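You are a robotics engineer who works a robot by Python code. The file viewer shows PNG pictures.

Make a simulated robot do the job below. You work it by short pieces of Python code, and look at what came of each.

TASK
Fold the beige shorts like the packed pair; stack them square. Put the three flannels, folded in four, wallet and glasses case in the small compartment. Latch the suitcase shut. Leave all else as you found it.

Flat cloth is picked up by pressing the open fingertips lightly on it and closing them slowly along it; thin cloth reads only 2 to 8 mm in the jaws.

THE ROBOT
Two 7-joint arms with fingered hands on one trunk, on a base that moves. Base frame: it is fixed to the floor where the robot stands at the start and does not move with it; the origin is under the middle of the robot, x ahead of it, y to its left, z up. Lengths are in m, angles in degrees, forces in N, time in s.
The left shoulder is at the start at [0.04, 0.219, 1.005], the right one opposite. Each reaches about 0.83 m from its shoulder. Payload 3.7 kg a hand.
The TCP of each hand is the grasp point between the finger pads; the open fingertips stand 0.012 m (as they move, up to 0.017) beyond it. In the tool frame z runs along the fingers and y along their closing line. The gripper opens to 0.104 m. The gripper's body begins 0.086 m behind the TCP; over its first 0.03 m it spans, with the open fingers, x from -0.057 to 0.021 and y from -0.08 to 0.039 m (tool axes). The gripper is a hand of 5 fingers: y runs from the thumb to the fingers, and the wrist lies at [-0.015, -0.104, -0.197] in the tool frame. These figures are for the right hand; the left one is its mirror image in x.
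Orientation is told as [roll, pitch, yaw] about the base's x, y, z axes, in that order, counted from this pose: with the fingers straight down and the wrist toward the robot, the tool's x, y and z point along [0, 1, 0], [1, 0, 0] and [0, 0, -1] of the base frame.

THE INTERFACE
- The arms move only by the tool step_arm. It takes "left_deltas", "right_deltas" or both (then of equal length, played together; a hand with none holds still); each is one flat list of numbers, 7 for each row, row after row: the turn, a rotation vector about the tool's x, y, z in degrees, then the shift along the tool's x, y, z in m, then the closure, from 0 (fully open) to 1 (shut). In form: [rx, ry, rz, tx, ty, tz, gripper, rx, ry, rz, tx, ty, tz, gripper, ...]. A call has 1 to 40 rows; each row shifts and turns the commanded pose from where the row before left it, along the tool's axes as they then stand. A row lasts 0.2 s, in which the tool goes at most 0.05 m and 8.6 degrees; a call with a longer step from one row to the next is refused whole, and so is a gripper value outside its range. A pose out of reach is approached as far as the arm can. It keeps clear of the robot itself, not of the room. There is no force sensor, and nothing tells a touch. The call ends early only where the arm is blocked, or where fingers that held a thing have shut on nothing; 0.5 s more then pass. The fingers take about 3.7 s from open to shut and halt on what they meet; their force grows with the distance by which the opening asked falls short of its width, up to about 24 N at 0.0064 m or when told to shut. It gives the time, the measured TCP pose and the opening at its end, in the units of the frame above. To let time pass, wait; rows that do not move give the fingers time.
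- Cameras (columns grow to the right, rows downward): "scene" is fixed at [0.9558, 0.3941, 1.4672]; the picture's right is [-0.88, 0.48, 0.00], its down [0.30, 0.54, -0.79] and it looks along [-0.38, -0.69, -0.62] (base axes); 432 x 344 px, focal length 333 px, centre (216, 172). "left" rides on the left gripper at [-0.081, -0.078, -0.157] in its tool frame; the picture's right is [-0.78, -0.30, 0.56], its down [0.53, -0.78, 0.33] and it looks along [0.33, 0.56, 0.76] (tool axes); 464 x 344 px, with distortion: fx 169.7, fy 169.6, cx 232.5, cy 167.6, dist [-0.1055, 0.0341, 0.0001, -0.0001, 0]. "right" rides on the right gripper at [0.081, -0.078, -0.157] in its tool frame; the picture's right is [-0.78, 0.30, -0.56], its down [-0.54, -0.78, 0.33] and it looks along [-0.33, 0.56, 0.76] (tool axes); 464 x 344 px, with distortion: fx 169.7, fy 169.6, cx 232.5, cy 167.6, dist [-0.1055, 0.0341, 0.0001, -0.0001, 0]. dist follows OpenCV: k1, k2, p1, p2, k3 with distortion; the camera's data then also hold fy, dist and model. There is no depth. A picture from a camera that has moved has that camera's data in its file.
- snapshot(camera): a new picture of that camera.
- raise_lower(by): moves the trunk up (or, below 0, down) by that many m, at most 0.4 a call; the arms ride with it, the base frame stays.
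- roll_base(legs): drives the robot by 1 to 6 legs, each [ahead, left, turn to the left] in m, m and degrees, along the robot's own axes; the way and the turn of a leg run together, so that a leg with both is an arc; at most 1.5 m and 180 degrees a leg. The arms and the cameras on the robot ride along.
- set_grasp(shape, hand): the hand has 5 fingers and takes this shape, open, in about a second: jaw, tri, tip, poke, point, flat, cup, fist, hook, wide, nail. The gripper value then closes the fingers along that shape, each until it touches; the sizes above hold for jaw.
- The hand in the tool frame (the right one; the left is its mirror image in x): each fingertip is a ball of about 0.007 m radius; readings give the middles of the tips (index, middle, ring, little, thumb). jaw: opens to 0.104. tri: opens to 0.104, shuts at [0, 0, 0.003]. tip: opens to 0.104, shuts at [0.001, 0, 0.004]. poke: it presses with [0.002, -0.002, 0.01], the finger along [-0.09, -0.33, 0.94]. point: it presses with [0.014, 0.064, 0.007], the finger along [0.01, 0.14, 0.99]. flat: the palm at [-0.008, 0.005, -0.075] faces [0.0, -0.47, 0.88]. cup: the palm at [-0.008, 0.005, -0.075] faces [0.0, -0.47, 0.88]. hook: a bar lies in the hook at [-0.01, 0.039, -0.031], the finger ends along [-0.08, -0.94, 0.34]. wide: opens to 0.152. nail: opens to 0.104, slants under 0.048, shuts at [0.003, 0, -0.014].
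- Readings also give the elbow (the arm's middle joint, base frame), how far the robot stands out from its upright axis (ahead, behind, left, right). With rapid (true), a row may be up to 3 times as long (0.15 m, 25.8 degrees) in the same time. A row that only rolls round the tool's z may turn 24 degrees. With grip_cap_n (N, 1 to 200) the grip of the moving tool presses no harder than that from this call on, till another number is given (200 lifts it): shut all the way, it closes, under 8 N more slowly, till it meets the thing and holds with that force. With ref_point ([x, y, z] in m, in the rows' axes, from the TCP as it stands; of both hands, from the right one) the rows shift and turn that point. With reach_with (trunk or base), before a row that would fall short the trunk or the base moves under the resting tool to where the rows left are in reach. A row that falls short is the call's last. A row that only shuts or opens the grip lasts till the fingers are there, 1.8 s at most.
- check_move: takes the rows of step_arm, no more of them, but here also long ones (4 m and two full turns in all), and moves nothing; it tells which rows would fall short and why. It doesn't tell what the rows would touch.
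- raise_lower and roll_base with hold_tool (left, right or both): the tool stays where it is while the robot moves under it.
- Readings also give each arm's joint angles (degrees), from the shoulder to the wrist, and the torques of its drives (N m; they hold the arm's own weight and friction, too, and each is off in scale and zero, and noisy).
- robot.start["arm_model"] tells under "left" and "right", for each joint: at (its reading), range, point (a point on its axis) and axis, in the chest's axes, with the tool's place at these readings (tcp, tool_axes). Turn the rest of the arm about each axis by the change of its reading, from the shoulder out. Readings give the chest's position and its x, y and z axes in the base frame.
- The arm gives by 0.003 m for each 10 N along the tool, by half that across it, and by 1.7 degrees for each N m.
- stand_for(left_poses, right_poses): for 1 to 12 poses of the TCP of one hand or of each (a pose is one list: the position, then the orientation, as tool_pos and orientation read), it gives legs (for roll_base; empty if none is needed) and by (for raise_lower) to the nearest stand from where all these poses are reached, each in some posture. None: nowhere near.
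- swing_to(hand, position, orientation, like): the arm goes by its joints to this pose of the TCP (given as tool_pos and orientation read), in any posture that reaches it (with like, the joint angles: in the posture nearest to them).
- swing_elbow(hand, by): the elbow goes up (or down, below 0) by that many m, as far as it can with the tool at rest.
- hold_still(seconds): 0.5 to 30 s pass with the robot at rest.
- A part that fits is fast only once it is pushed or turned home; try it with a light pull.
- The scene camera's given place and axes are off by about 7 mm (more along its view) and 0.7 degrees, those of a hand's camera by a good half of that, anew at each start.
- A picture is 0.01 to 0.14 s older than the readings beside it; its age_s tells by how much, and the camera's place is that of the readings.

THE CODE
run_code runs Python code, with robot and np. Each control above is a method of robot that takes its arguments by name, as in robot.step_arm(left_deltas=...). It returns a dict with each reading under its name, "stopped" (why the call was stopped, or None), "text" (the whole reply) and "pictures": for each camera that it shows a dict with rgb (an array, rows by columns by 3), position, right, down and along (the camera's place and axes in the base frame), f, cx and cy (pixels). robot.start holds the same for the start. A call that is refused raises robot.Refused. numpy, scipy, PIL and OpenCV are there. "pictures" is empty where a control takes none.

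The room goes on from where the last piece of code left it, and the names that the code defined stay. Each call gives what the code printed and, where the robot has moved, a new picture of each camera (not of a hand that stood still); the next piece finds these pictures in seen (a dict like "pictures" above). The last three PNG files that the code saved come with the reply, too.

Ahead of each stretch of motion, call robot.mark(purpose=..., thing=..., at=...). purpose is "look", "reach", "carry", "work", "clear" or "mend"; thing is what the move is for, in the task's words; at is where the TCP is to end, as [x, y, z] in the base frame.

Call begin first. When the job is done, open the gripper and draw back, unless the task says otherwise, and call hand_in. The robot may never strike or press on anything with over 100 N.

Request:
begin()

```text
The code runs in /workdir/runs/start0.
t: 0.0
left_tool_pos: [0.493, 0.0412, 0.9071]
left_orientation: [-0.2, -0.4, -0.1]
left_gripper_width: 0.1036
left_shape: jaw
left_fingertips: [[-0.0063, 0.0578, 0.0037], [0.0106, 0.059, 0.003], [0.0276, 0.0604, 0.0], [0.0435, 0.0567, -0.0185], [0.0006, -0.0594, 0.0013]]
left_joint angles: [93.6, 25.4, -75.5, 107.1, 60.7, -96.9, 76.0]
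left_joint torques: [14.63, -0.11, 6.1, -0.29, -0.82, 0.27, 0.12]
left_elbow: [0.334, 0.3381, 1.029]
right_tool_pos: [0.2442, -0.5275, 0.9653]
right_orientation: [-0.2, -0.5, -0.4]
right_gripper_width: 0.1036
right_shape: jaw
right_fingertips: [[0.0062, 0.0574, 0.0028], [-0.0108, 0.0597, 0.004], [-0.0284, 0.0595, 0.0008], [-0.0441, 0.0569, -0.0194], [0.0005, -0.0593, 0.0024]]
right_joint angles: [75.8, 127.3, -53.4, 113.2, 113.4, -72.0, -7.9]
right_joint torques: [-1.45, 3.41, 5.63, -1.58, 0.03, 0.89, 0.02]
right_elbow: [-0.1311, -0.481, 1.061]
trunk travel left (down, up): [-0.242, 0.229]
robot x, y, heading: [0.0003, -0.0053, -0.0]
stands out: [0.57, 0.42, 0.4, 0.59]
chest position: [-0.0002, -0.0016, 1.0044]
chest axes: [[1.0, 0.0, 0.0001], [0.0, 1.0, 0.0017], [-0.0001, -0.0017, 1.0]]
at 0 s; pictures: scene, right, left
```

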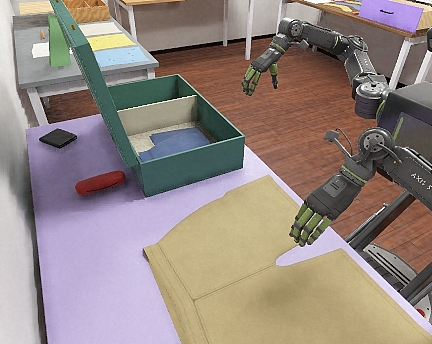

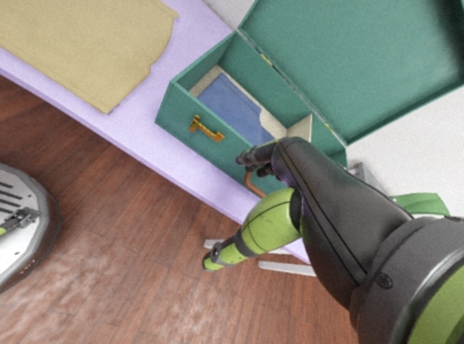

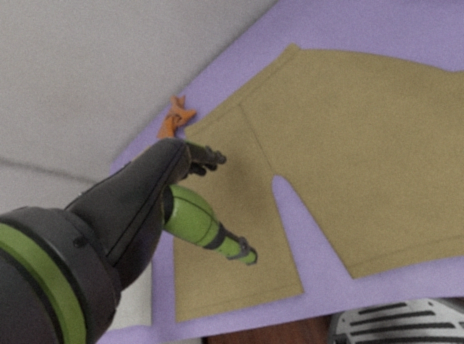

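```python
import numpy as np, cv2, json, os
from PIL import Image
print(os.getcwd())
st=robot.start
print(st.keys())
for k,v in st['pictures'].items():
    print(k,{a:(b if a!='rgb' else b.shape) for a,b in v.items()})
print(json.dumps(st['arm_model'],default=lambda o:o.tolist() if hasattr(o,'tolist') else str(o)))
def save(img,name,s=3,crop=None):
    if crop is not None:
        x0,y0,x1,y1=crop; img=img[y0:y1,x0:x1]
    Image.fromarray(cv2.resize(img,None,fx=s,fy=s,interpolation=cv2.INTER_CUBIC)).save(name)
for k,v in st['pictures'].items():
    save(v['rgb'],k+'.png',3)
```

```text
/workdir/runs/start0
dict_keys(['stopped', 'text', 't', 'left_tool_pos', 'left_orientation', 'left_gripper_width', 'left_shape', 'left_fingertips', 'left_joint angles', 'left_joint torques', 'left_elbow', 'right_tool_pos', 'right_orientation', 'right_gripper_width', 'right_shape', 'right_fingertips', 'right_joint angles', 'right_joint torques', 'right_elbow', 'trunk travel left (down, up)', 'robot x, y, heading', 'stands out', 'chest position', 'chest axes', 'pictures', 'arm_model'])
scene {'position': array([0.9558, 0.3941, 1.4672]), 'right': array([-0.8775,  0.4795,  0.    ]), 'down': array([ 0.2954,  0.5405, -0.7878]), 'along': array([-0.3778, -0.6913, -0.616 ]), 'f': 333.3, 'cx': 216.0, 'cy': 172.0, 'age_s': 0.097, 'rgb': (344, 432, 3)}
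right {'position': array([ 0.165 , -0.4446,  1.1205]), 'right': array([ 0.2864, -0.7759,  0.5621]), 'down': array([-0.7773, -0.5313, -0.3372]), 'along': array([ 0.5602, -0.3404, -0.7552]), 'f': 169.7, 'cx': 232.5, 'cy': 167.6, 'fy': 169.6, 'dist': array([-1.055e-01,  3.410e-02,  1.000e-04, -1.000e-04,  0.000e+00]), 'model': 'radial', 'age_s': 0.03, 'rgb': (344, 464, 3)}
left {'position': array([ 0.4138, -0.04  ,  1.0629]), 'right': array([-0.2933, -0.7779, -0.5556]), 'down': array([-0.7733,  0.5348, -0.3406]), 'along': array([ 0.5621,  0.3298, -0.7585]), 'f': 169.7, 'cx': 232.5, 'cy': 167.6, 'fy': 169.6, 'dist': array([-1.055e-01,  3.410e-02,  1.000e-04, -1.000e-04,  0.000e+00]), 'model': 'radial', 'age_s': 0.035, 'rgb': (344, 464, 3)}
{"left": {"at": [93.57, 25.36, -75.47, 107.11, 60.68, -96.95, 76.02], "range": [[-66.0, 170.0], [-23.0, 147.0], [-147.0, 147.0], [2.0, 144.0], [-164.0, 164.0], [-115.0, 115.0], [-172.0, 172.0]], "point": [[0.0401, 0.1523, 0.0003], [0.0401, 0.2209, 0.0002], [0.1259, 0.2616, 0.0055], [0.3342, 0.3393, 0.0234], [0.3645, 0.2522, 0.0494], [0.3875, 0.0608, 0.099], [0.4209, 0.0603, 0.0553]], "axis": [[0.0, -1.0, 0.0017], [-0.0622, 0.0017, 0.9981], [-0.9019, -0.4284, -0.0555], [0.1675, -0.2284, -0.9591], [-0.1153, 0.9616, -0.2491], [-0.7716, -0.2446, -0.5872], [-0.607, 0.0073, 0.7947]], "slides": [false, false, false, false, false, false, false], "tcp": [0.4932, 0.044, -0.0974], "tool_axes": [[0.002, 1.0, -0.0077], [1.0, -0.0019, 0.0066], [0.0065, -0.0077, -0.9999]]}, "right": {"at": [75.79, 127.29, -53.42, 113.15, 113.41, -72.01, -7.88], "range": [[-66.0, 170.0], [-23.0, 147.0], [-147.0, 147.0], [2.0, 144.0], [-164.0, 164.0], [-115.0, 115.0], [-172.0, 172.0]], "point": [[0.0401, -0.1489, 0.0008], [0.0401, -0.2174, 0.001], [-0.0158, -0.2931, 0.0152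], [-0.1309, -0.4794, 0.057], [-0.0481, -0.5104, 0.0939], [0.1381, -0.5371, 0.1593], [0.1715, -0.5376, 0.1157]], "axis": [[0.0, -1.0, 0.0017], [-0.2456, -0.0017, -0.9694], [-0.5874, -0.7953, 0.1501], [-0.2624, 0.3626, 0.8942], [0.9349, -0.134, 0.3287], [-0.1151, -0.9904, -0.0763], [0.6081, -0.0095, -0.7938]], "slides": [false, false, false, false, false, false, false], "tcp": [0.2442, -0.5241, -0.0372], "tool_axes": [[0.0063, 1.0, -0.0071], [0.9999, -0.0063, 0.0079], [0.0079, -0.0071, -0.9999]]}}
at 0 s; pictures: scene.png, right.png, left.png
```

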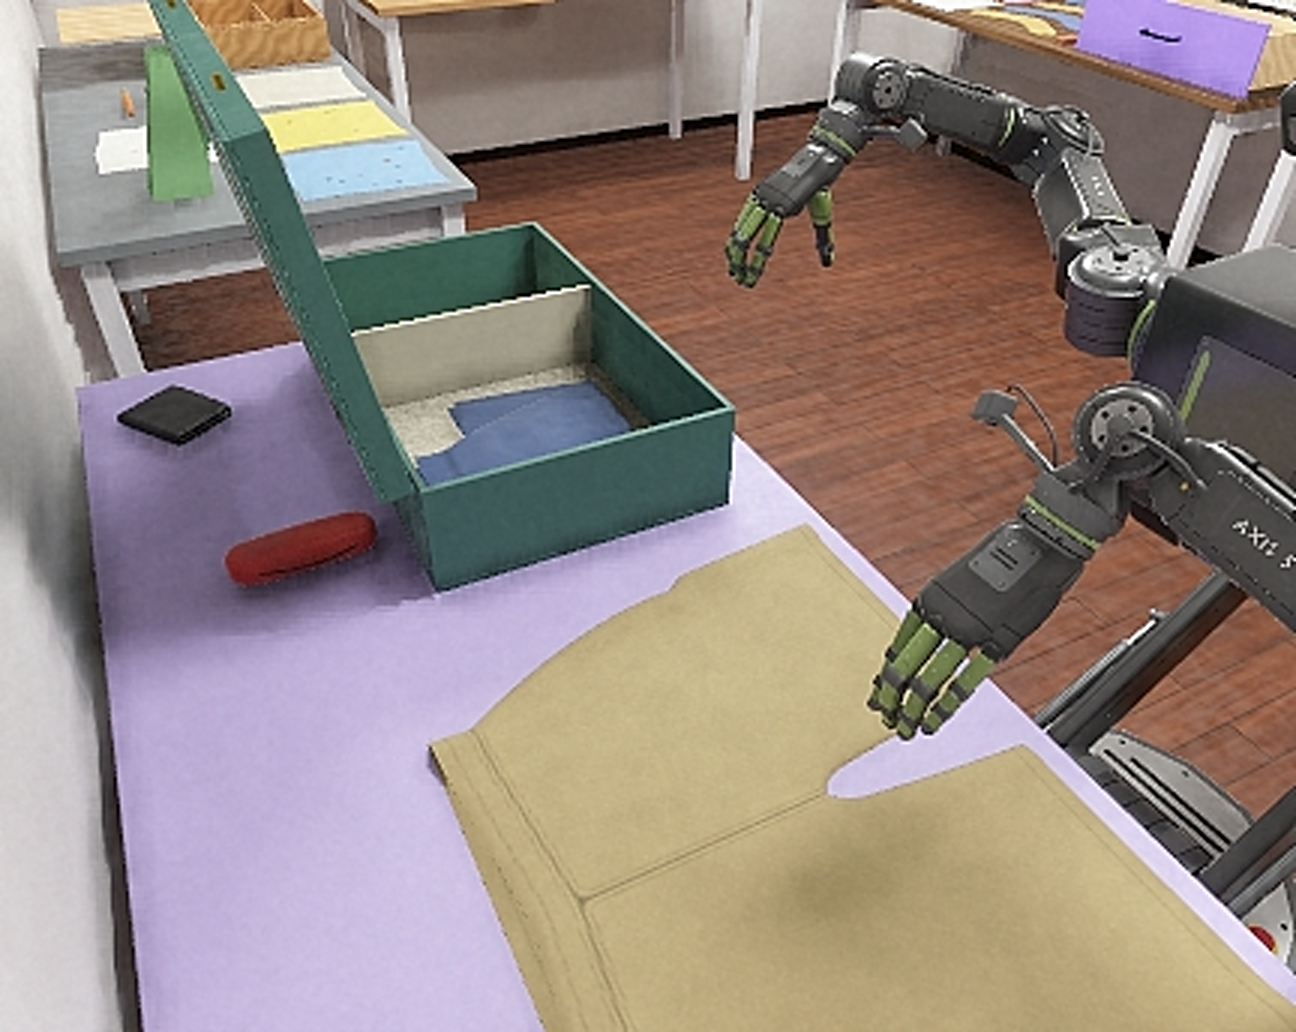

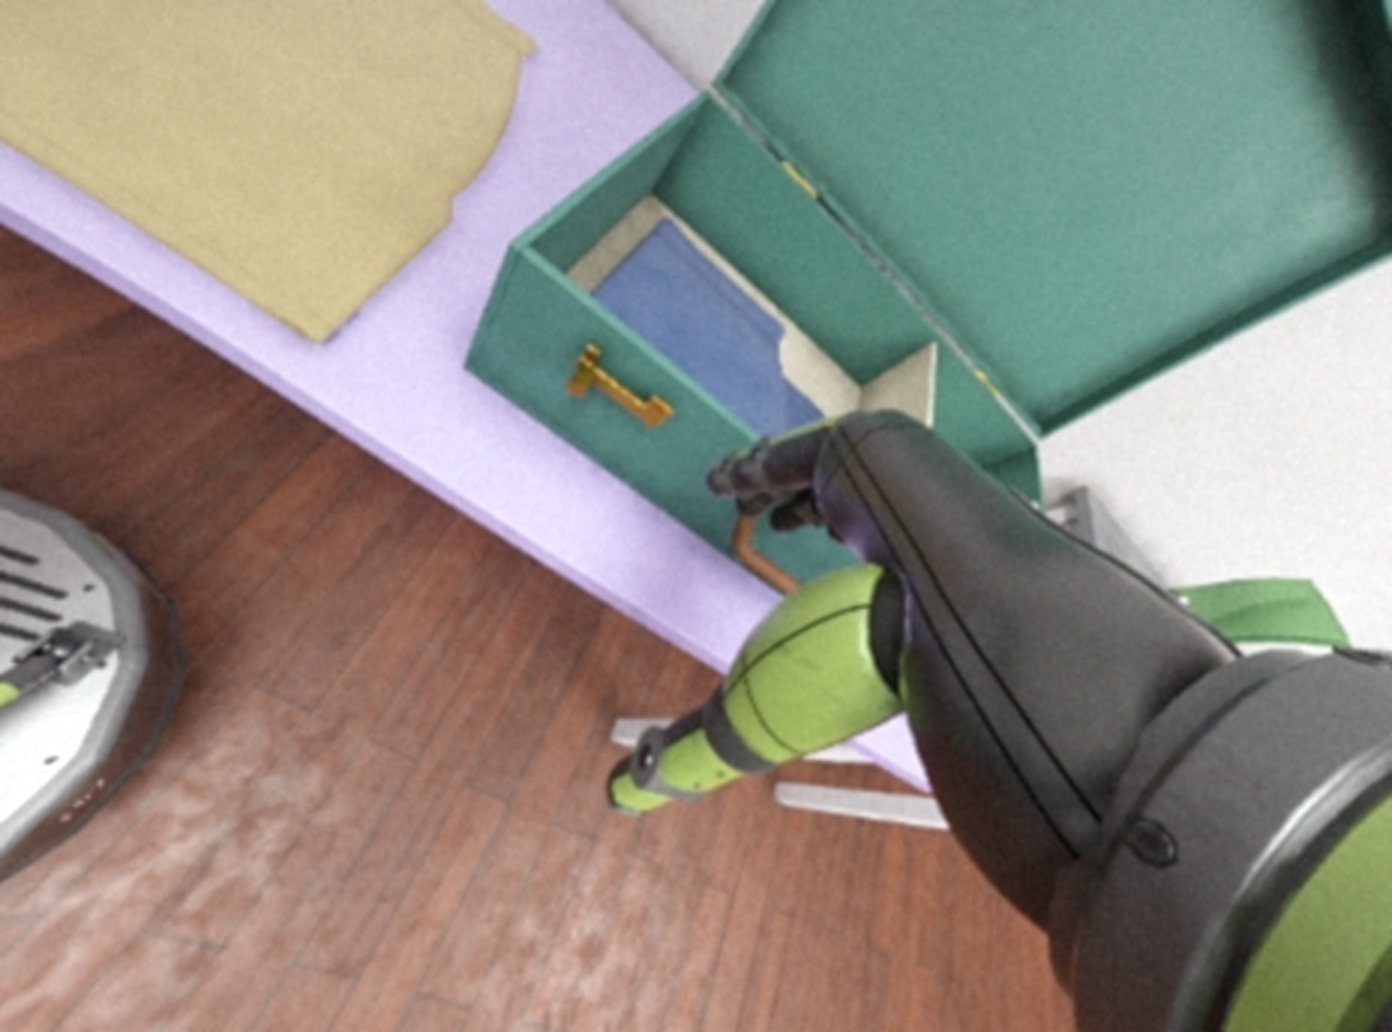

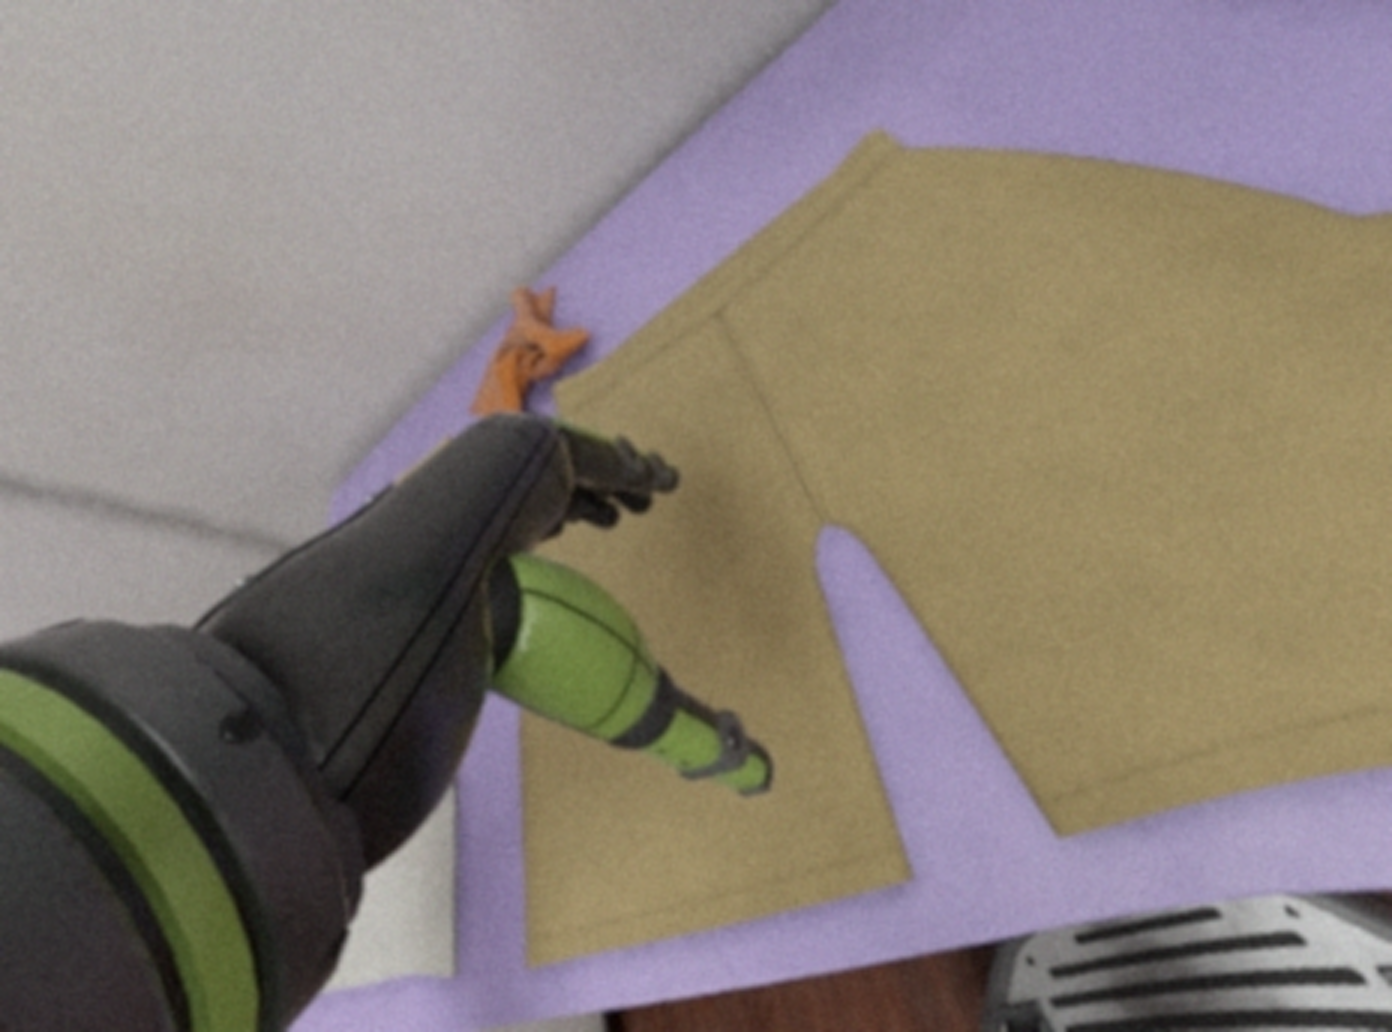

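```python
from scipy.spatial.transform import Rotation as Rot
def camK(c):
    return np.array([[c['f'],0,c['cx']],[0,c.get('fy',c['f']),c['cy']],[0,0,1.]])
def camR(c): # cols: right, down, along
    M=np.array([c['right'],c['down'],c['along']],float).T
    U,_,Vt=np.linalg.svd(M); return U@Vt
def ray(c,u,v):
    d=np.array(c.get('dist',np.zeros(5)),float)
    p=cv2.undistortPointsIter(np.array([[[u,v]]],float),camK(c),d,None,None,(3,100,1e-9))[0,0]
    r=camR(c)@np.array([p[0],p[1],1]); return np.array(c['position'],float),r/np.linalg.norm(r)
def onz(c,u,v,z):
    o,r=ray(c,u,v); return o+r*(z-o[2])/r[2]
def onplane(c,u,v,p0,n):
    o,r=ray(c,u,v); return o+r*np.dot(np.array(p0)-o,n)/np.dot(r,n)
def proj(c,P):
    P=np.atleast_2d(np.array(P,float)); q=(P-np.array(c['position']))@camR(c)
    x=q[:,0]/q[:,2]; y=q[:,1]/q[:,2]
    d=np.array(c.get('dist',np.zeros(5)),float); r2=x*x+y*y
    k=1+d[0]*r2+d[1]*r2*r2+d[4]*r2**3
    xd=x*k+2*d[2]*x*y+d[3]*(r2+2*x*x); yd=y*k+d[2]*(r2+2*y*y)+2*d[3]*x*y
    uv=np.stack([c['f']*xd+c['cx'],c.get('fy',c['f'])*yd+c['cy']],1)
    uv[q[:,2]<=0.01]=-1e4
    return uv
def tri(obs):
    A=np.zeros((3,3));b=np.zeros(3);L=[]
    for c,u,v in obs:
        o,r=ray(c,u,v);M=np.eye(3)-np.outer(r,r);A+=M;b+=M@o;L.append((o,M))
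    p=np.linalg.solve(A,b); return p,[round(float(np.linalg.norm(M@(p-o))),4) for o,M in L]
def ortho(c,z,xr,yr,res=0.001,grid=0.05,name=None):
    # picture: up = +x, left = +y
    xs=np.arange(xr[1],xr[0],-res); ys=np.arange(yr[1],yr[0],-res)
    X,Y=np.meshgrid(xs,ys,indexing='ij')
    uv=proj(c,np.stack([X.ravel(),Y.ravel(),np.full(X.size,z)],1)).reshape(X.shape+(2,)).astype(np.float32)
    im=cv2.remap(c['rgb'],uv[...,0],uv[...,1],cv2.INTER_CUBIC)
    if grid:
        ov=im.copy()
        for x in np.arange(np.ceil(xr[0]/grid)*grid,xr[1],grid):
            r=int(round((xr[1]-x)/res)); cv2.line(ov,(0,r),(im.shape[1],r),(255,255,255),1)
        for y in np.arange(np.ceil(yr[0]/grid)*grid,yr[1],grid):
            r=int(round((yr[1]-y)/res)); cv2.line(ov,(r,0),(r,im.shape[0]),(255,255,255),1)
        im=cv2.addWeighted(ov,0.25,im,0.75,0)
        for x in np.arange(np.ceil(xr[0]/grid)*grid,xr[1],grid):
            r=int(round((xr[1]-x)/res)); cv2.putText(im,'%.2f'%x,(2,r-2),0,0.4,(255,0,0),1)
        for y in np.arange(np.ceil(yr[0]/grid)*grid,yr[1],grid):
            r=int(round((yr[1]-y)/res)); cv2.putText(im,'%.2f'%y,(r-14,12),0,0.35,(255,0,0),1)
    if name: Image.fromarray(im).save(name)
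    return im
S0=st['pictures']['scene'];R0=st['pictures']['right'];L0=st['pictures']['left']
def p3(u,v,s=3,x0=0,y0=0): return (x0+(u+0.5)/s-0.5,y0+(v+0.5)/s-0.5)
print('hem right outer',tri([(S0,*p3(808,524)),(R0,*p3(320,343))]))
print('waist right',tri([(S0,*p3(428,745)),(R0,*p3(537,48)),(L0,*p3(880,130))]))
print('crotch',tri([(S0,*p3(828,793)),(L0,*p3(828,523))]))
print('left inner hem',tri([(S0,*p3(1025,744)),(L0,*p3(912,878))]))
print('seam',tri([(S0,*p3(584,901)),(L0,*p3(722,314))]))
print('case front-left top',tri([(S0,*p3(734,408)),(R0,*p3(514,243))]))
print('case front-left bot',tri([(S0,*p3(728,503)),(R0,*p3(467,367))]))
print('case back-left top',tri([(S0,*p3(420,492)),(R0,*p3(708,92))]))
print('divider back top',tri([(S0,*p3(352,333)),(R0,*p3(935,343))]))
```

```text
hem right outer (array([ 0.36629314, -0.29789166,  0.75976732]), [0.0048, 0.0048])
waist right (array([ 0.85276322, -0.19776622,  0.76940866]), [0.001, 0.0019, 0.0021])
crotch (array([0.56846558, 0.00815555, 0.75759655]), [0.0028, 0.0028])
left inner hem (array([0.37713918, 0.05097543, 0.75795362]), [0.0071, 0.0071])
seam (array([0.79705855, 0.00086759, 0.7646074 ]), [0.0006, 0.0006])
case front-left top (array([ 0.42523734, -0.37704942,  0.88755565]), [0.0037, 0.0037])
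case front-left bot (array([ 0.42240354, -0.38025164,  0.7544216 ]), [0.0043, 0.0043])
case back-left top (array([ 0.77872113, -0.39297339,  0.89336506]), [0.0019, 0.0019])
divider back top (array([ 0.74301783, -0.76965809,  0.88675272]), [0.0062, 0.0062])
at 0 s; pictures: none, as the robot has not moved
```

```python
ortho(S0,0.757,(0.2,1.25),(-1.1,0.4),0.00125,name='oS.png')
ortho(L0,0.757,(0.2,1.25),(-0.5,1.3),0.0015,name='oL.png')
ortho(R0,0.757,(0.2,1.25),(-1.1,0.4),0.00125,name='oR.png')
```

```text
at 0 s; pictures: oS.png, oL.png, oR.png
```

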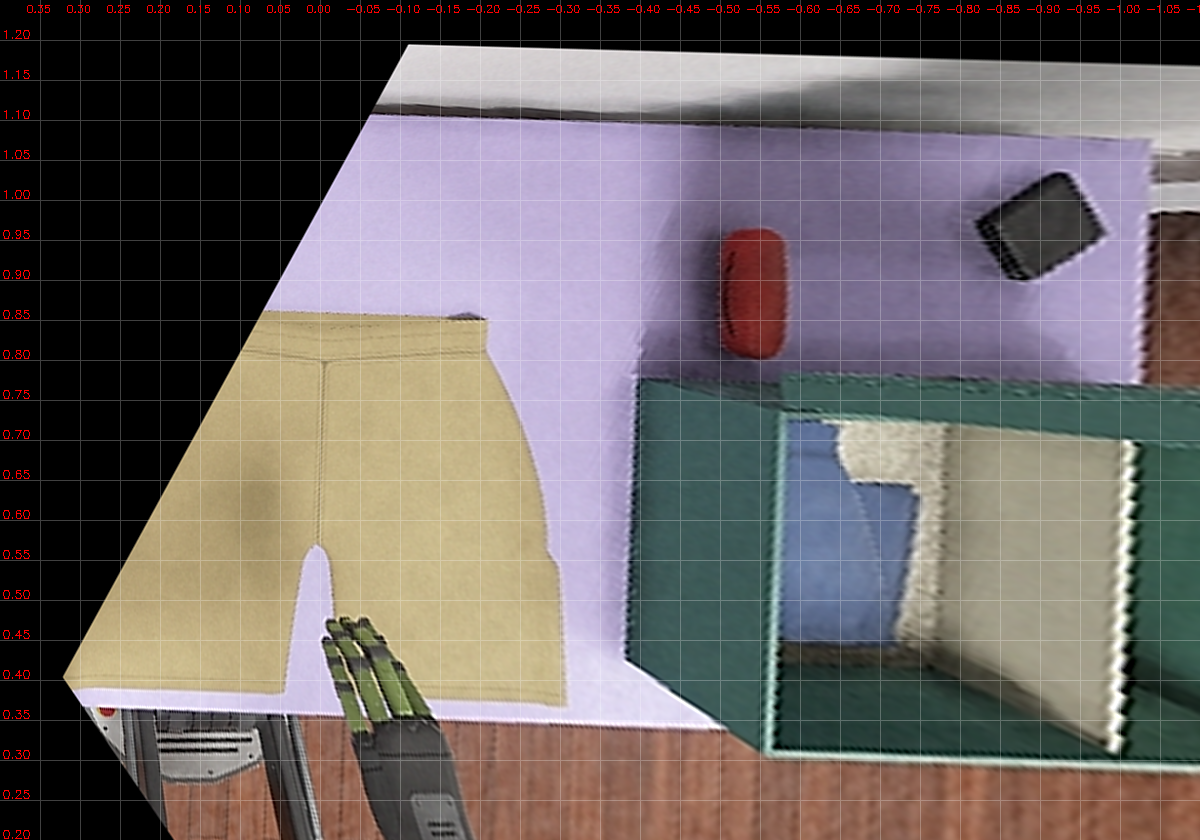

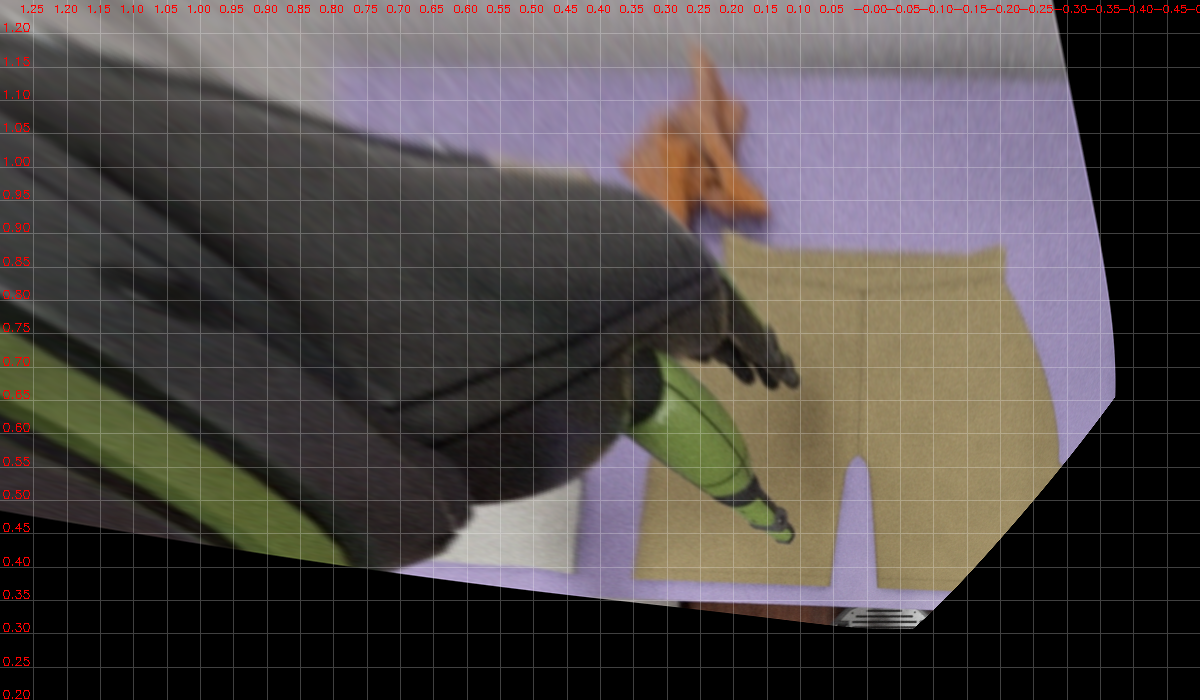

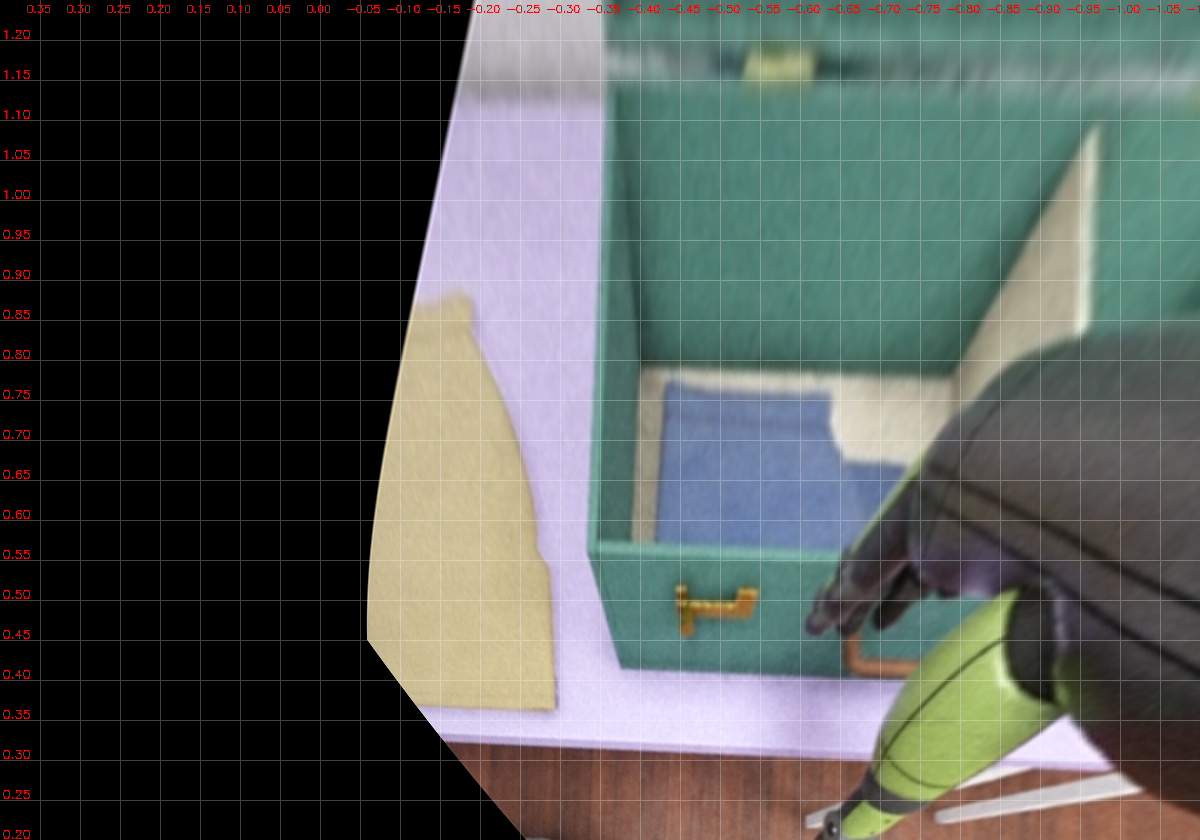

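```python
save(S0['rgb'],'a.png',9,(115,85,250,180))
save(R0['rgb'],'b.png',8,(150,20,320,170))
save(L0['rgb'],'c.png',8,(100,80,230,180))
```

```text
at 0 s; pictures: a.png, b.png, c.png
```

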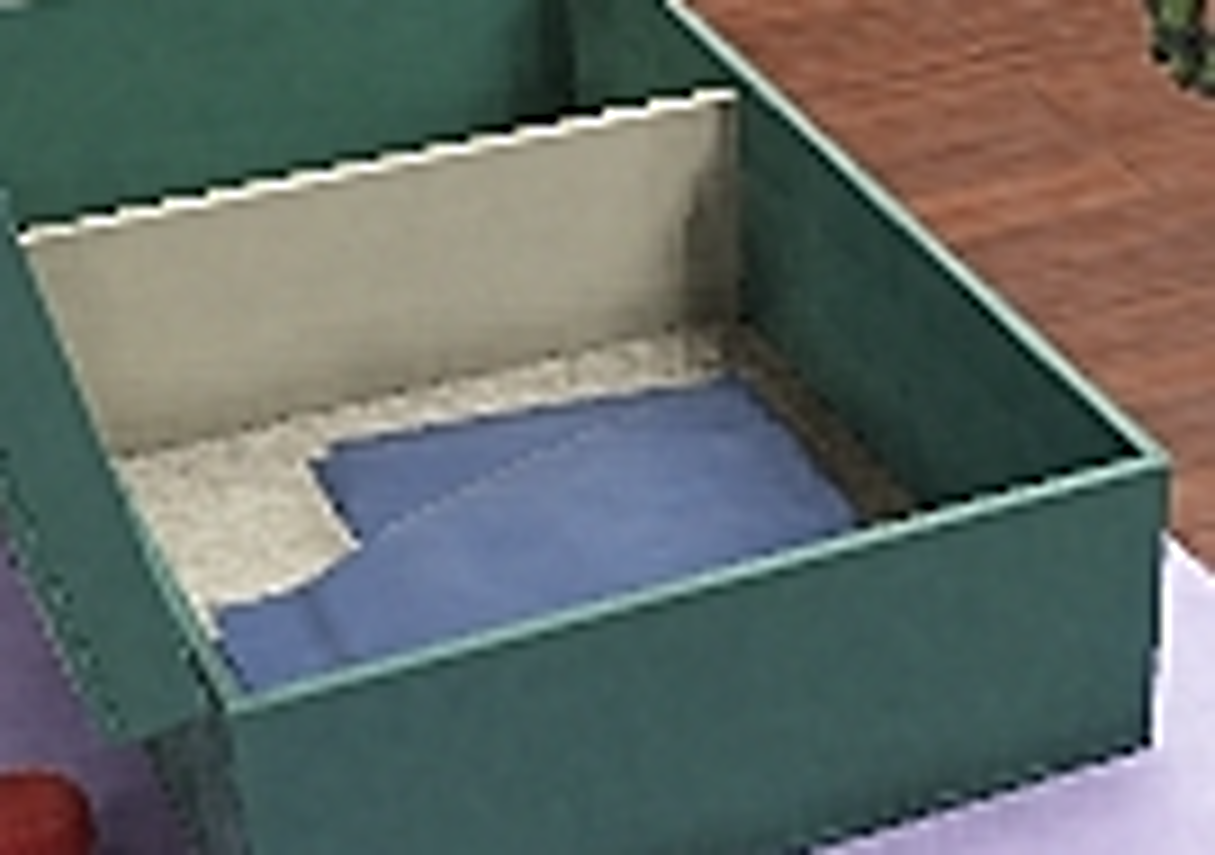

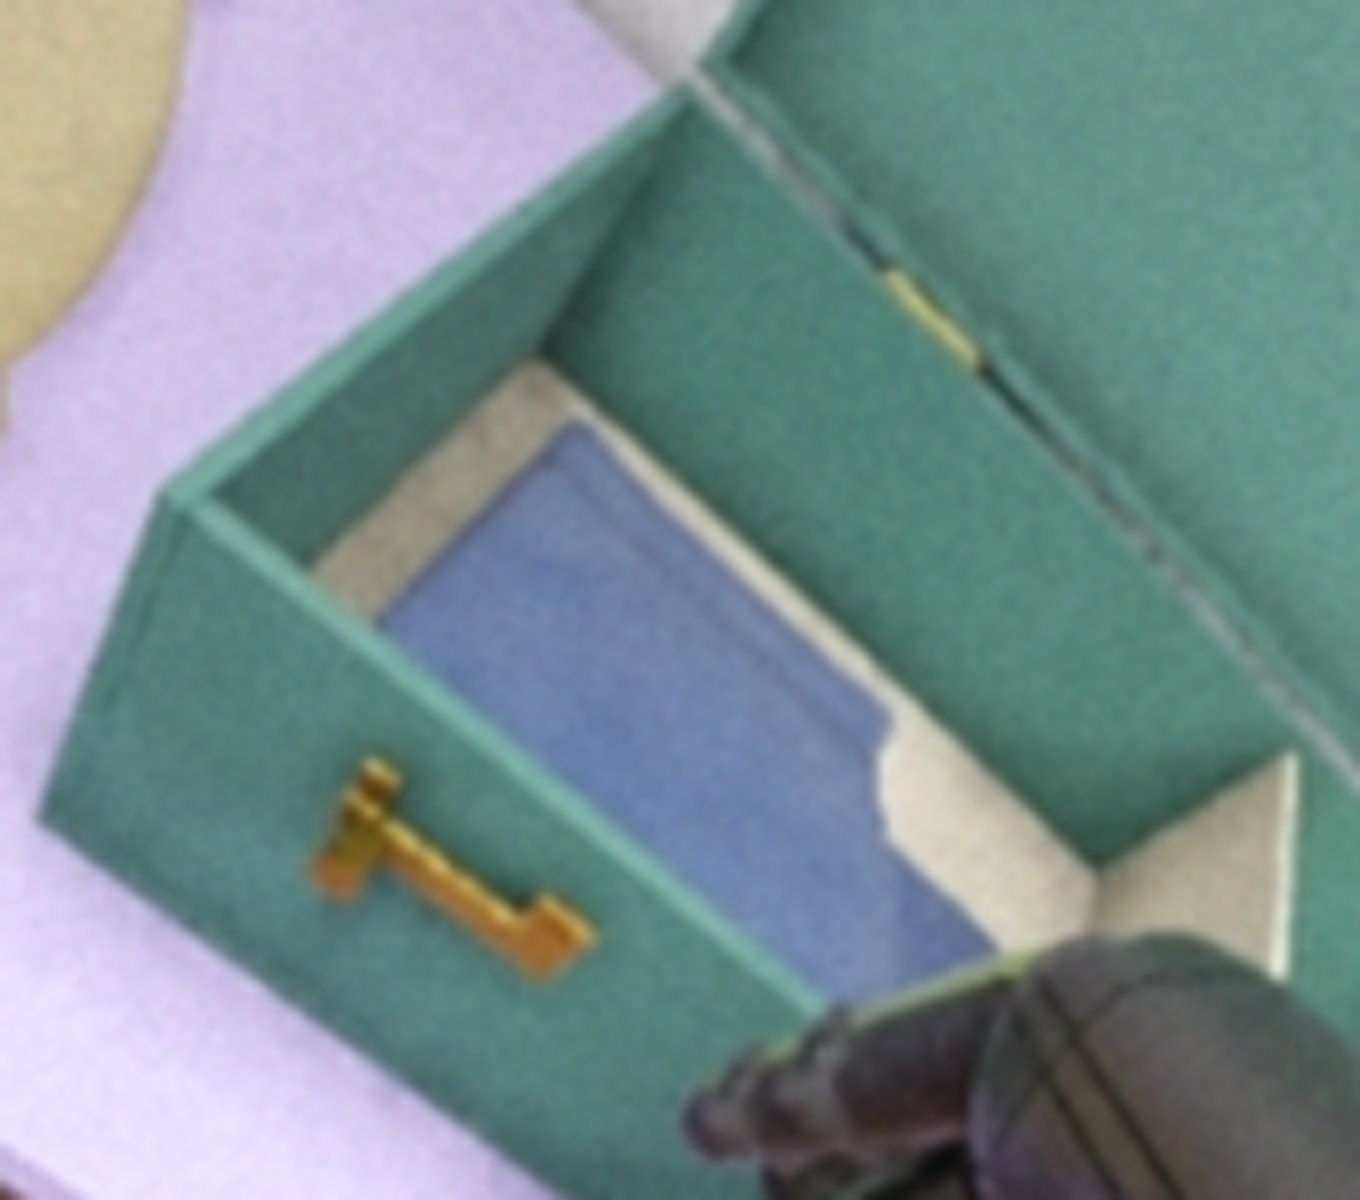

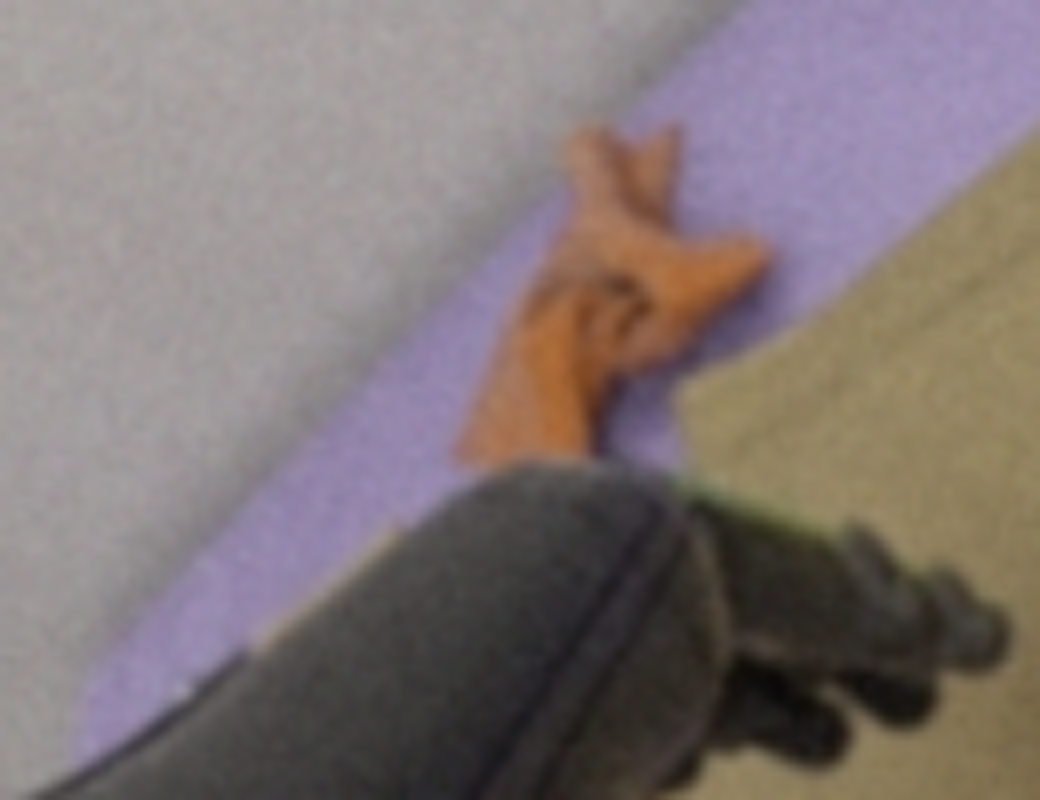

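```python
np.set_printoptions(precision=4,suppress=True,linewidth=150)
for n,(u,v,z) in dict(case_fr=(533,224,0.889),case_fl=(734,408,0.889),case_bl=(420,492,0.889),div_f=(590,286,0.88),grey1=(60,255,0.75),grey2=(475,187,0.75),greyleg=(135,372,0.0),tabR=(78,388,0.755),tabR2=(300,343,0.755),brown=(1240,100,0.75),brownleg=(1180,265,0.3),leg=(742,178,0)).items():
    print(n,onz(S0,*p3(u,v),z))
for n,(u,v) in dict(lidtop_in=(262,122),lidtop_out=(222,140),lidbot_out=(382,500),lidbot_in=(415,490)).items():
    print(n,onplane(S0,*p3(u,v),[0.78,-0.393,0],[0.03,1,0]))
print('lid right',onplane(R0,*p3(1040,435),[0,0,0.89],[0,0,1]))
RB=np.array([[0,1,0],[1,0,0],[0,0,-1.]]).T
def R_of(o): return Rot.from_euler('xyz',o,degrees=True).as_matrix()@RB
def o_of(R): return Rot.from_matrix(R@RB.T).as_euler('xyz',degrees=True)
last=dict(st)
CMD={}
GR={'left':0.0,'right':0.0}
def meas(h): return np.array(last[h+'_tool_pos'],float),R_of(last[h+'_orientation'])
def sync(h=None):
    for k in ([h] if h else ['left','right']): CMD[k]=meas(k)
sync()
PICS=[]
def upd(r):
    global last
    last={**last,**r}
    if r.get('pictures'): PICS.append(r['pictures'])
    return r
def show(r=None):
    r=r or last
    print('t',r.get('t'),'stopped:',r.get('stopped'))
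    for h in ['left','right']:
        print(h,np.array(r[h+'_tool_pos']),r[h+'_orientation'],'w',r[h+'_gripper_width'],'q',r[h+'_joint angles'],'elb',r[h+'_elbow'])
    print('base',r['robot x, y, heading'],'chest',r['chest position'],r['trunk travel left (down, up)'])
def toR(o): 
    o=np.array(o,float); return o if o.shape==(3,3) else R_of(o)
def seg(p0,R0_,g0,p1,R1,g1,n):
    rv=Rot.from_matrix(R0_.T@R1).as_rotvec()
    return [(p0+(p1-p0)*t,R0_@Rot.from_rotvec(rv*t).as_matrix(),g0+(g1-g0)*t) for t in np.arange(1,n+1)/n]
def path(h,wps,v=0.035,w=7.0,start=None):
    # wps: list of (pos,ori,grip[,n]); None keeps
    p,R=CMD[h]; g=GR[h]
    if start is not None: p,R,g=start
    out=[]
    for wp in wps:
        p1=p if wp[0] is None else np.array(wp[0],float); R1=R if wp[1] is None else toR(wp[1]); g1=g if (len(wp)<3 or wp[2] is None) else wp[2]
        ang=np.degrees(np.linalg.norm(Rot.from_matrix(R.T@R1).as_rotvec()))
        n=wp[3] if len(wp)>3 else max(1,int(np.ceil(max(np.linalg.norm(p1-p)/v,ang/w)-1e-6)))
        out+=seg(p,R,g,p1,R1,g1,n); p,R,g=p1,R1,g1
    return out
def rows(h,poses,start=None):
    p,R=CMD[h] if start is None else start; out=[]
    for p1,R1,g in poses:
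        out+=list(np.degrees(Rot.from_matrix(R.T@R1).as_rotvec()))+list(R.T@(p1-p))+[float(np.clip(g,0,1))]
        p,R=p1,R1
    return [float(x) for x in out]
def pad(P,n): return P+[P[-1]]*(n-len(P))
def check(L=None,Rr=None):
    kw={}
    n=max(len(L or []),len(Rr or []))
    sub=lambda P:[pad(P,n)[i] for i in (range(n) if n<=40 else np.unique(np.linspace(0,n-1,40).round().astype(int)))]
    if L: kw['left_deltas']=rows('left',sub(L))
    if Rr: kw['right_deltas']=rows('right',sub(Rr))
    r=robot.check_move(**kw); print(r['text'][:900]); return r
def go(L=None,Rr=None,quiet=False,**kw):
    n=max(len(L or []),len(Rr or []))
    P={}
    if L: P['left']=pad(L,n)
    if Rr: P['right']=pad(Rr,n)
    for i in range(0,n,40):
        a={h+'_deltas':rows(h,P[h][i:i+40]) for h in P}
        r=upd(robot.step_arm(**a,**kw))
        for h in P:
            e=P[h][i:i+40][-1]; CMD[h]=(e[0],e[1]); GR[h]=float(np.clip(e[2],0,1))
        if r['stopped']:
            print('STOPPED',r['text'][:700]); sync(); break
    if not quiet:
        show(r)
        for h in P: print(h,'err',meas(h)[0]-P[h][-1][0])
    return r
```

```text
case_fr [ 0.4115 -0.9651  0.889 ]
case_fl [ 0.4272 -0.3797  0.889 ]
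case_bl [ 0.7772 -0.3959  0.889 ]
div_f [ 0.4224 -0.7485  0.88  ]
grey1 [ 1.0639 -1.5592  0.75  ]
grey2 [ 0.3059 -1.5263  0.75  ]
greyleg [ 1.0449 -2.5776  0.    ]
tabR [ 1.0738 -1.0389  0.755 ]
tabR2 [ 0.773  -1.0228  0.755 ]
brown [-1.5884 -1.1861  0.75  ]
brownleg [-1.6117 -1.2077  0.3   ]
leg [-1.3973 -3.0962  0.    ]
lidtop_in [ 0.8438 -0.3949  1.2467]
lidtop_out [ 0.8736 -0.3958  1.2381]
lidbot_out [ 0.8146 -0.394   0.894 ]
lidbot_in [ 0.7822 -0.3931  0.895 ]
lid right [ 0.8081 -1.0425  0.89  ]
at 0 s; pictures: none, as the robot has not moved
```

```python
L=path('left',[([0.55,0.58,1.08],[0,0,25],0)],v=0.04)
Rr=path('right',[([0.55,-0.68,1.02],[0,0,-10],0,len(L))])
check(L,Rr)
robot.mark(purpose='look',thing='the flannels and the packed pair',at=[0.55,0.58,1.08])
r=go(L,Rr)
P1=r['pictures']
save(P1['left']['rgb'],'left.png');save(P1['right']['rgb'],'right.png')
```

```text
right hand would fall short: row 14, 15 (row 14: the arm is stretched; short by 0.016 m and 0.0 degrees; the last pose is in reach with the trunk moved by 0.2 m; with reach_with the robot looks for a place from which the rows are in reach)
left fingertips at the last pose, as now bent (base frame): [[0.606, 0.6, 1.076], [0.599, 0.616, 1.075], [0.593, 0.632, 1.079], [0.584, 0.644, 1.098], [0.497, 0.556, 1.077]]
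right fingertips at the last pose, as now bent (base frame): [[0.608, -0.683, 1.018], [0.606, -0.7, 1.017], [0.603, -0.716, 1.021], [0.599, -0.731, 1.04], [0.492, -0.668, 1.019]]
t 4.0 stopped: None
left [0.5469 0.5457 1.0674] [0.0, 0.1, 23.2] w 0.1036 q [111.7, 55.3, -66.4, 51.5, 62.6, -93.7, 11.9] elb [0.2188, 0.47, 1.083]
right [ 0.5172 -0.6616  1.0135] [-0.2, -0.2, -8.9] w 0.1036 q [113.2, 49.2, -34.3, 10.9, 40.0, -85.2, -35.2] elb [0.2318, -0.452, 1.1041]
base [0.0003, -0.0053, -0.0] chest [0.0016, -0.0004, 1.0031] [-0.242, 0.229]
left err [-0.0031 -0.0343 -0.0126]
right err [-0.0328  0.0184 -0.0065]
Traceback (most recent call last):
  File "code6", line 8, in <module>
    save(P1['left']['rgb'],'left.png');save(P1['right']['rgb'],'right.png')
         ~~^^^^^^^^
KeyError: 'left'
at 4 s; pictures: scene, right, left
```

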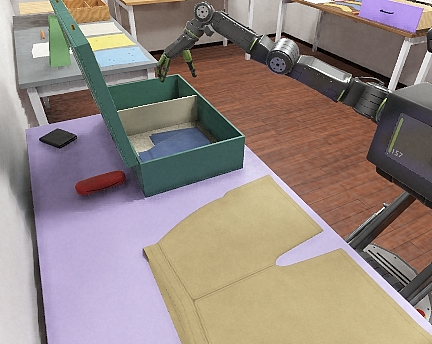

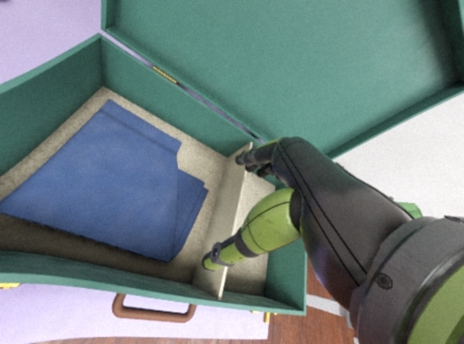

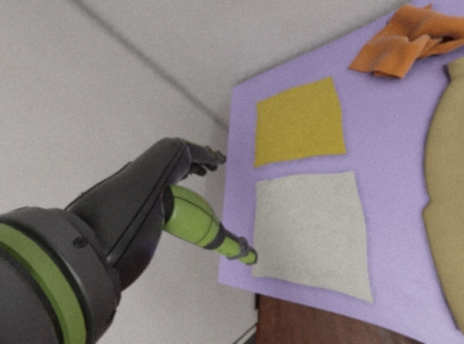

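```python
print(r['text']); print(r.keys())
sync()
P1=dict(seen)
save(P1['right']['rgb'],'right.png')
ortho(P1['left'],0.757,(0.3,1.2),(0.0,1.0),0.001,name='oL.png')
ortho(P1['right'],0.768,(0.35,0.85),(-1.0,-0.35),0.0006,name='oR.png')
```

```text
t: 4.0
left_tool_pos: [0.5469, 0.5457, 1.0674]
left_orientation: [0.0, 0.1, 23.2]
left_gripper_width: 0.1036
left_shape: jaw
left_fingertips: [[-0.0063, 0.0578, 0.0037], [0.0106, 0.059, 0.003], [0.0276, 0.0604, 0.0], [0.0435, 0.0567, -0.0185], [0.0006, -0.0594, 0.0013]]
left_joint angles: [111.7, 55.3, -66.4, 51.5, 62.6, -93.7, 11.9]
left_joint torques: [13.37, -4.98, 3.75, 2.1, -0.27, 0.77, 0.09]
left_elbow: [0.2188, 0.47, 1.083]
right_tool_pos: [0.5172, -0.6616, 1.0135]
right_orientation: [-0.2, -0.2, -8.9]
right_gripper_width: 0.1036
right_shape: jaw
right_fingertips: [[0.0062, 0.0574, 0.0028], [-0.0108, 0.0597, 0.004], [-0.0284, 0.0595, 0.0008], [-0.0441, 0.0569, -0.0194], [0.0005, -0.0593, 0.0024]]
right_joint angles: [113.2, 49.2, -34.3, 10.9, 40.0, -85.2, -35.2]
right_joint torques: [12.89, -5.23, 0.54, 5.95, 0.46, 0.63, 0.04]
right_elbow: [0.2318, -0.452, 1.1041]
right hand out of reach, approached as far as the arm can: row 14 (row 14: the arm is stretched; short by 0.016 m and 0.0 degrees)
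left joints allow a turn about the tool's z of: [40.0, -70.0]
right joints allow a turn about the tool's z of: [80.0, 0.0]
trunk travel left (down, up): [-0.242, 0.229]
robot x, y, heading: [0.0003, -0.0053, -0.0]
stands out: [0.62, 0.42, 0.62, 0.72]
chest position: [0.0016, -0.0004, 1.0031]
chest axes: [[1.0, 0.0001, -0.0015], [-0.0001, 1.0, 0.0003], [0.0015, -0.0003, 1.0]]
dict_keys(['stopped', 'text', 't', 'left_tool_pos', 'left_orientation', 'left_gripper_width', 'left_shape', 'left_fingertips', 'left_joint angles', 'left_joint torques', 'left_elbow', 'right_tool_pos', 'right_orientation', 'right_gripper_width', 'right_shape', 'right_fingertips', 'right_joint angles', 'right_joint torques', 'right_elbow', 'right hand out of reach, approached as far as the arm can', "left joints allow a turn about the tool's z of", "right joints allow a turn about the tool's z of", 'trunk travel left (down, up)', 'robot x, y, heading', 'stands out', 'chest position', 'chest axes', 'pictures'])
at 4 s; pictures: right.png, oL.png, oR.png
```

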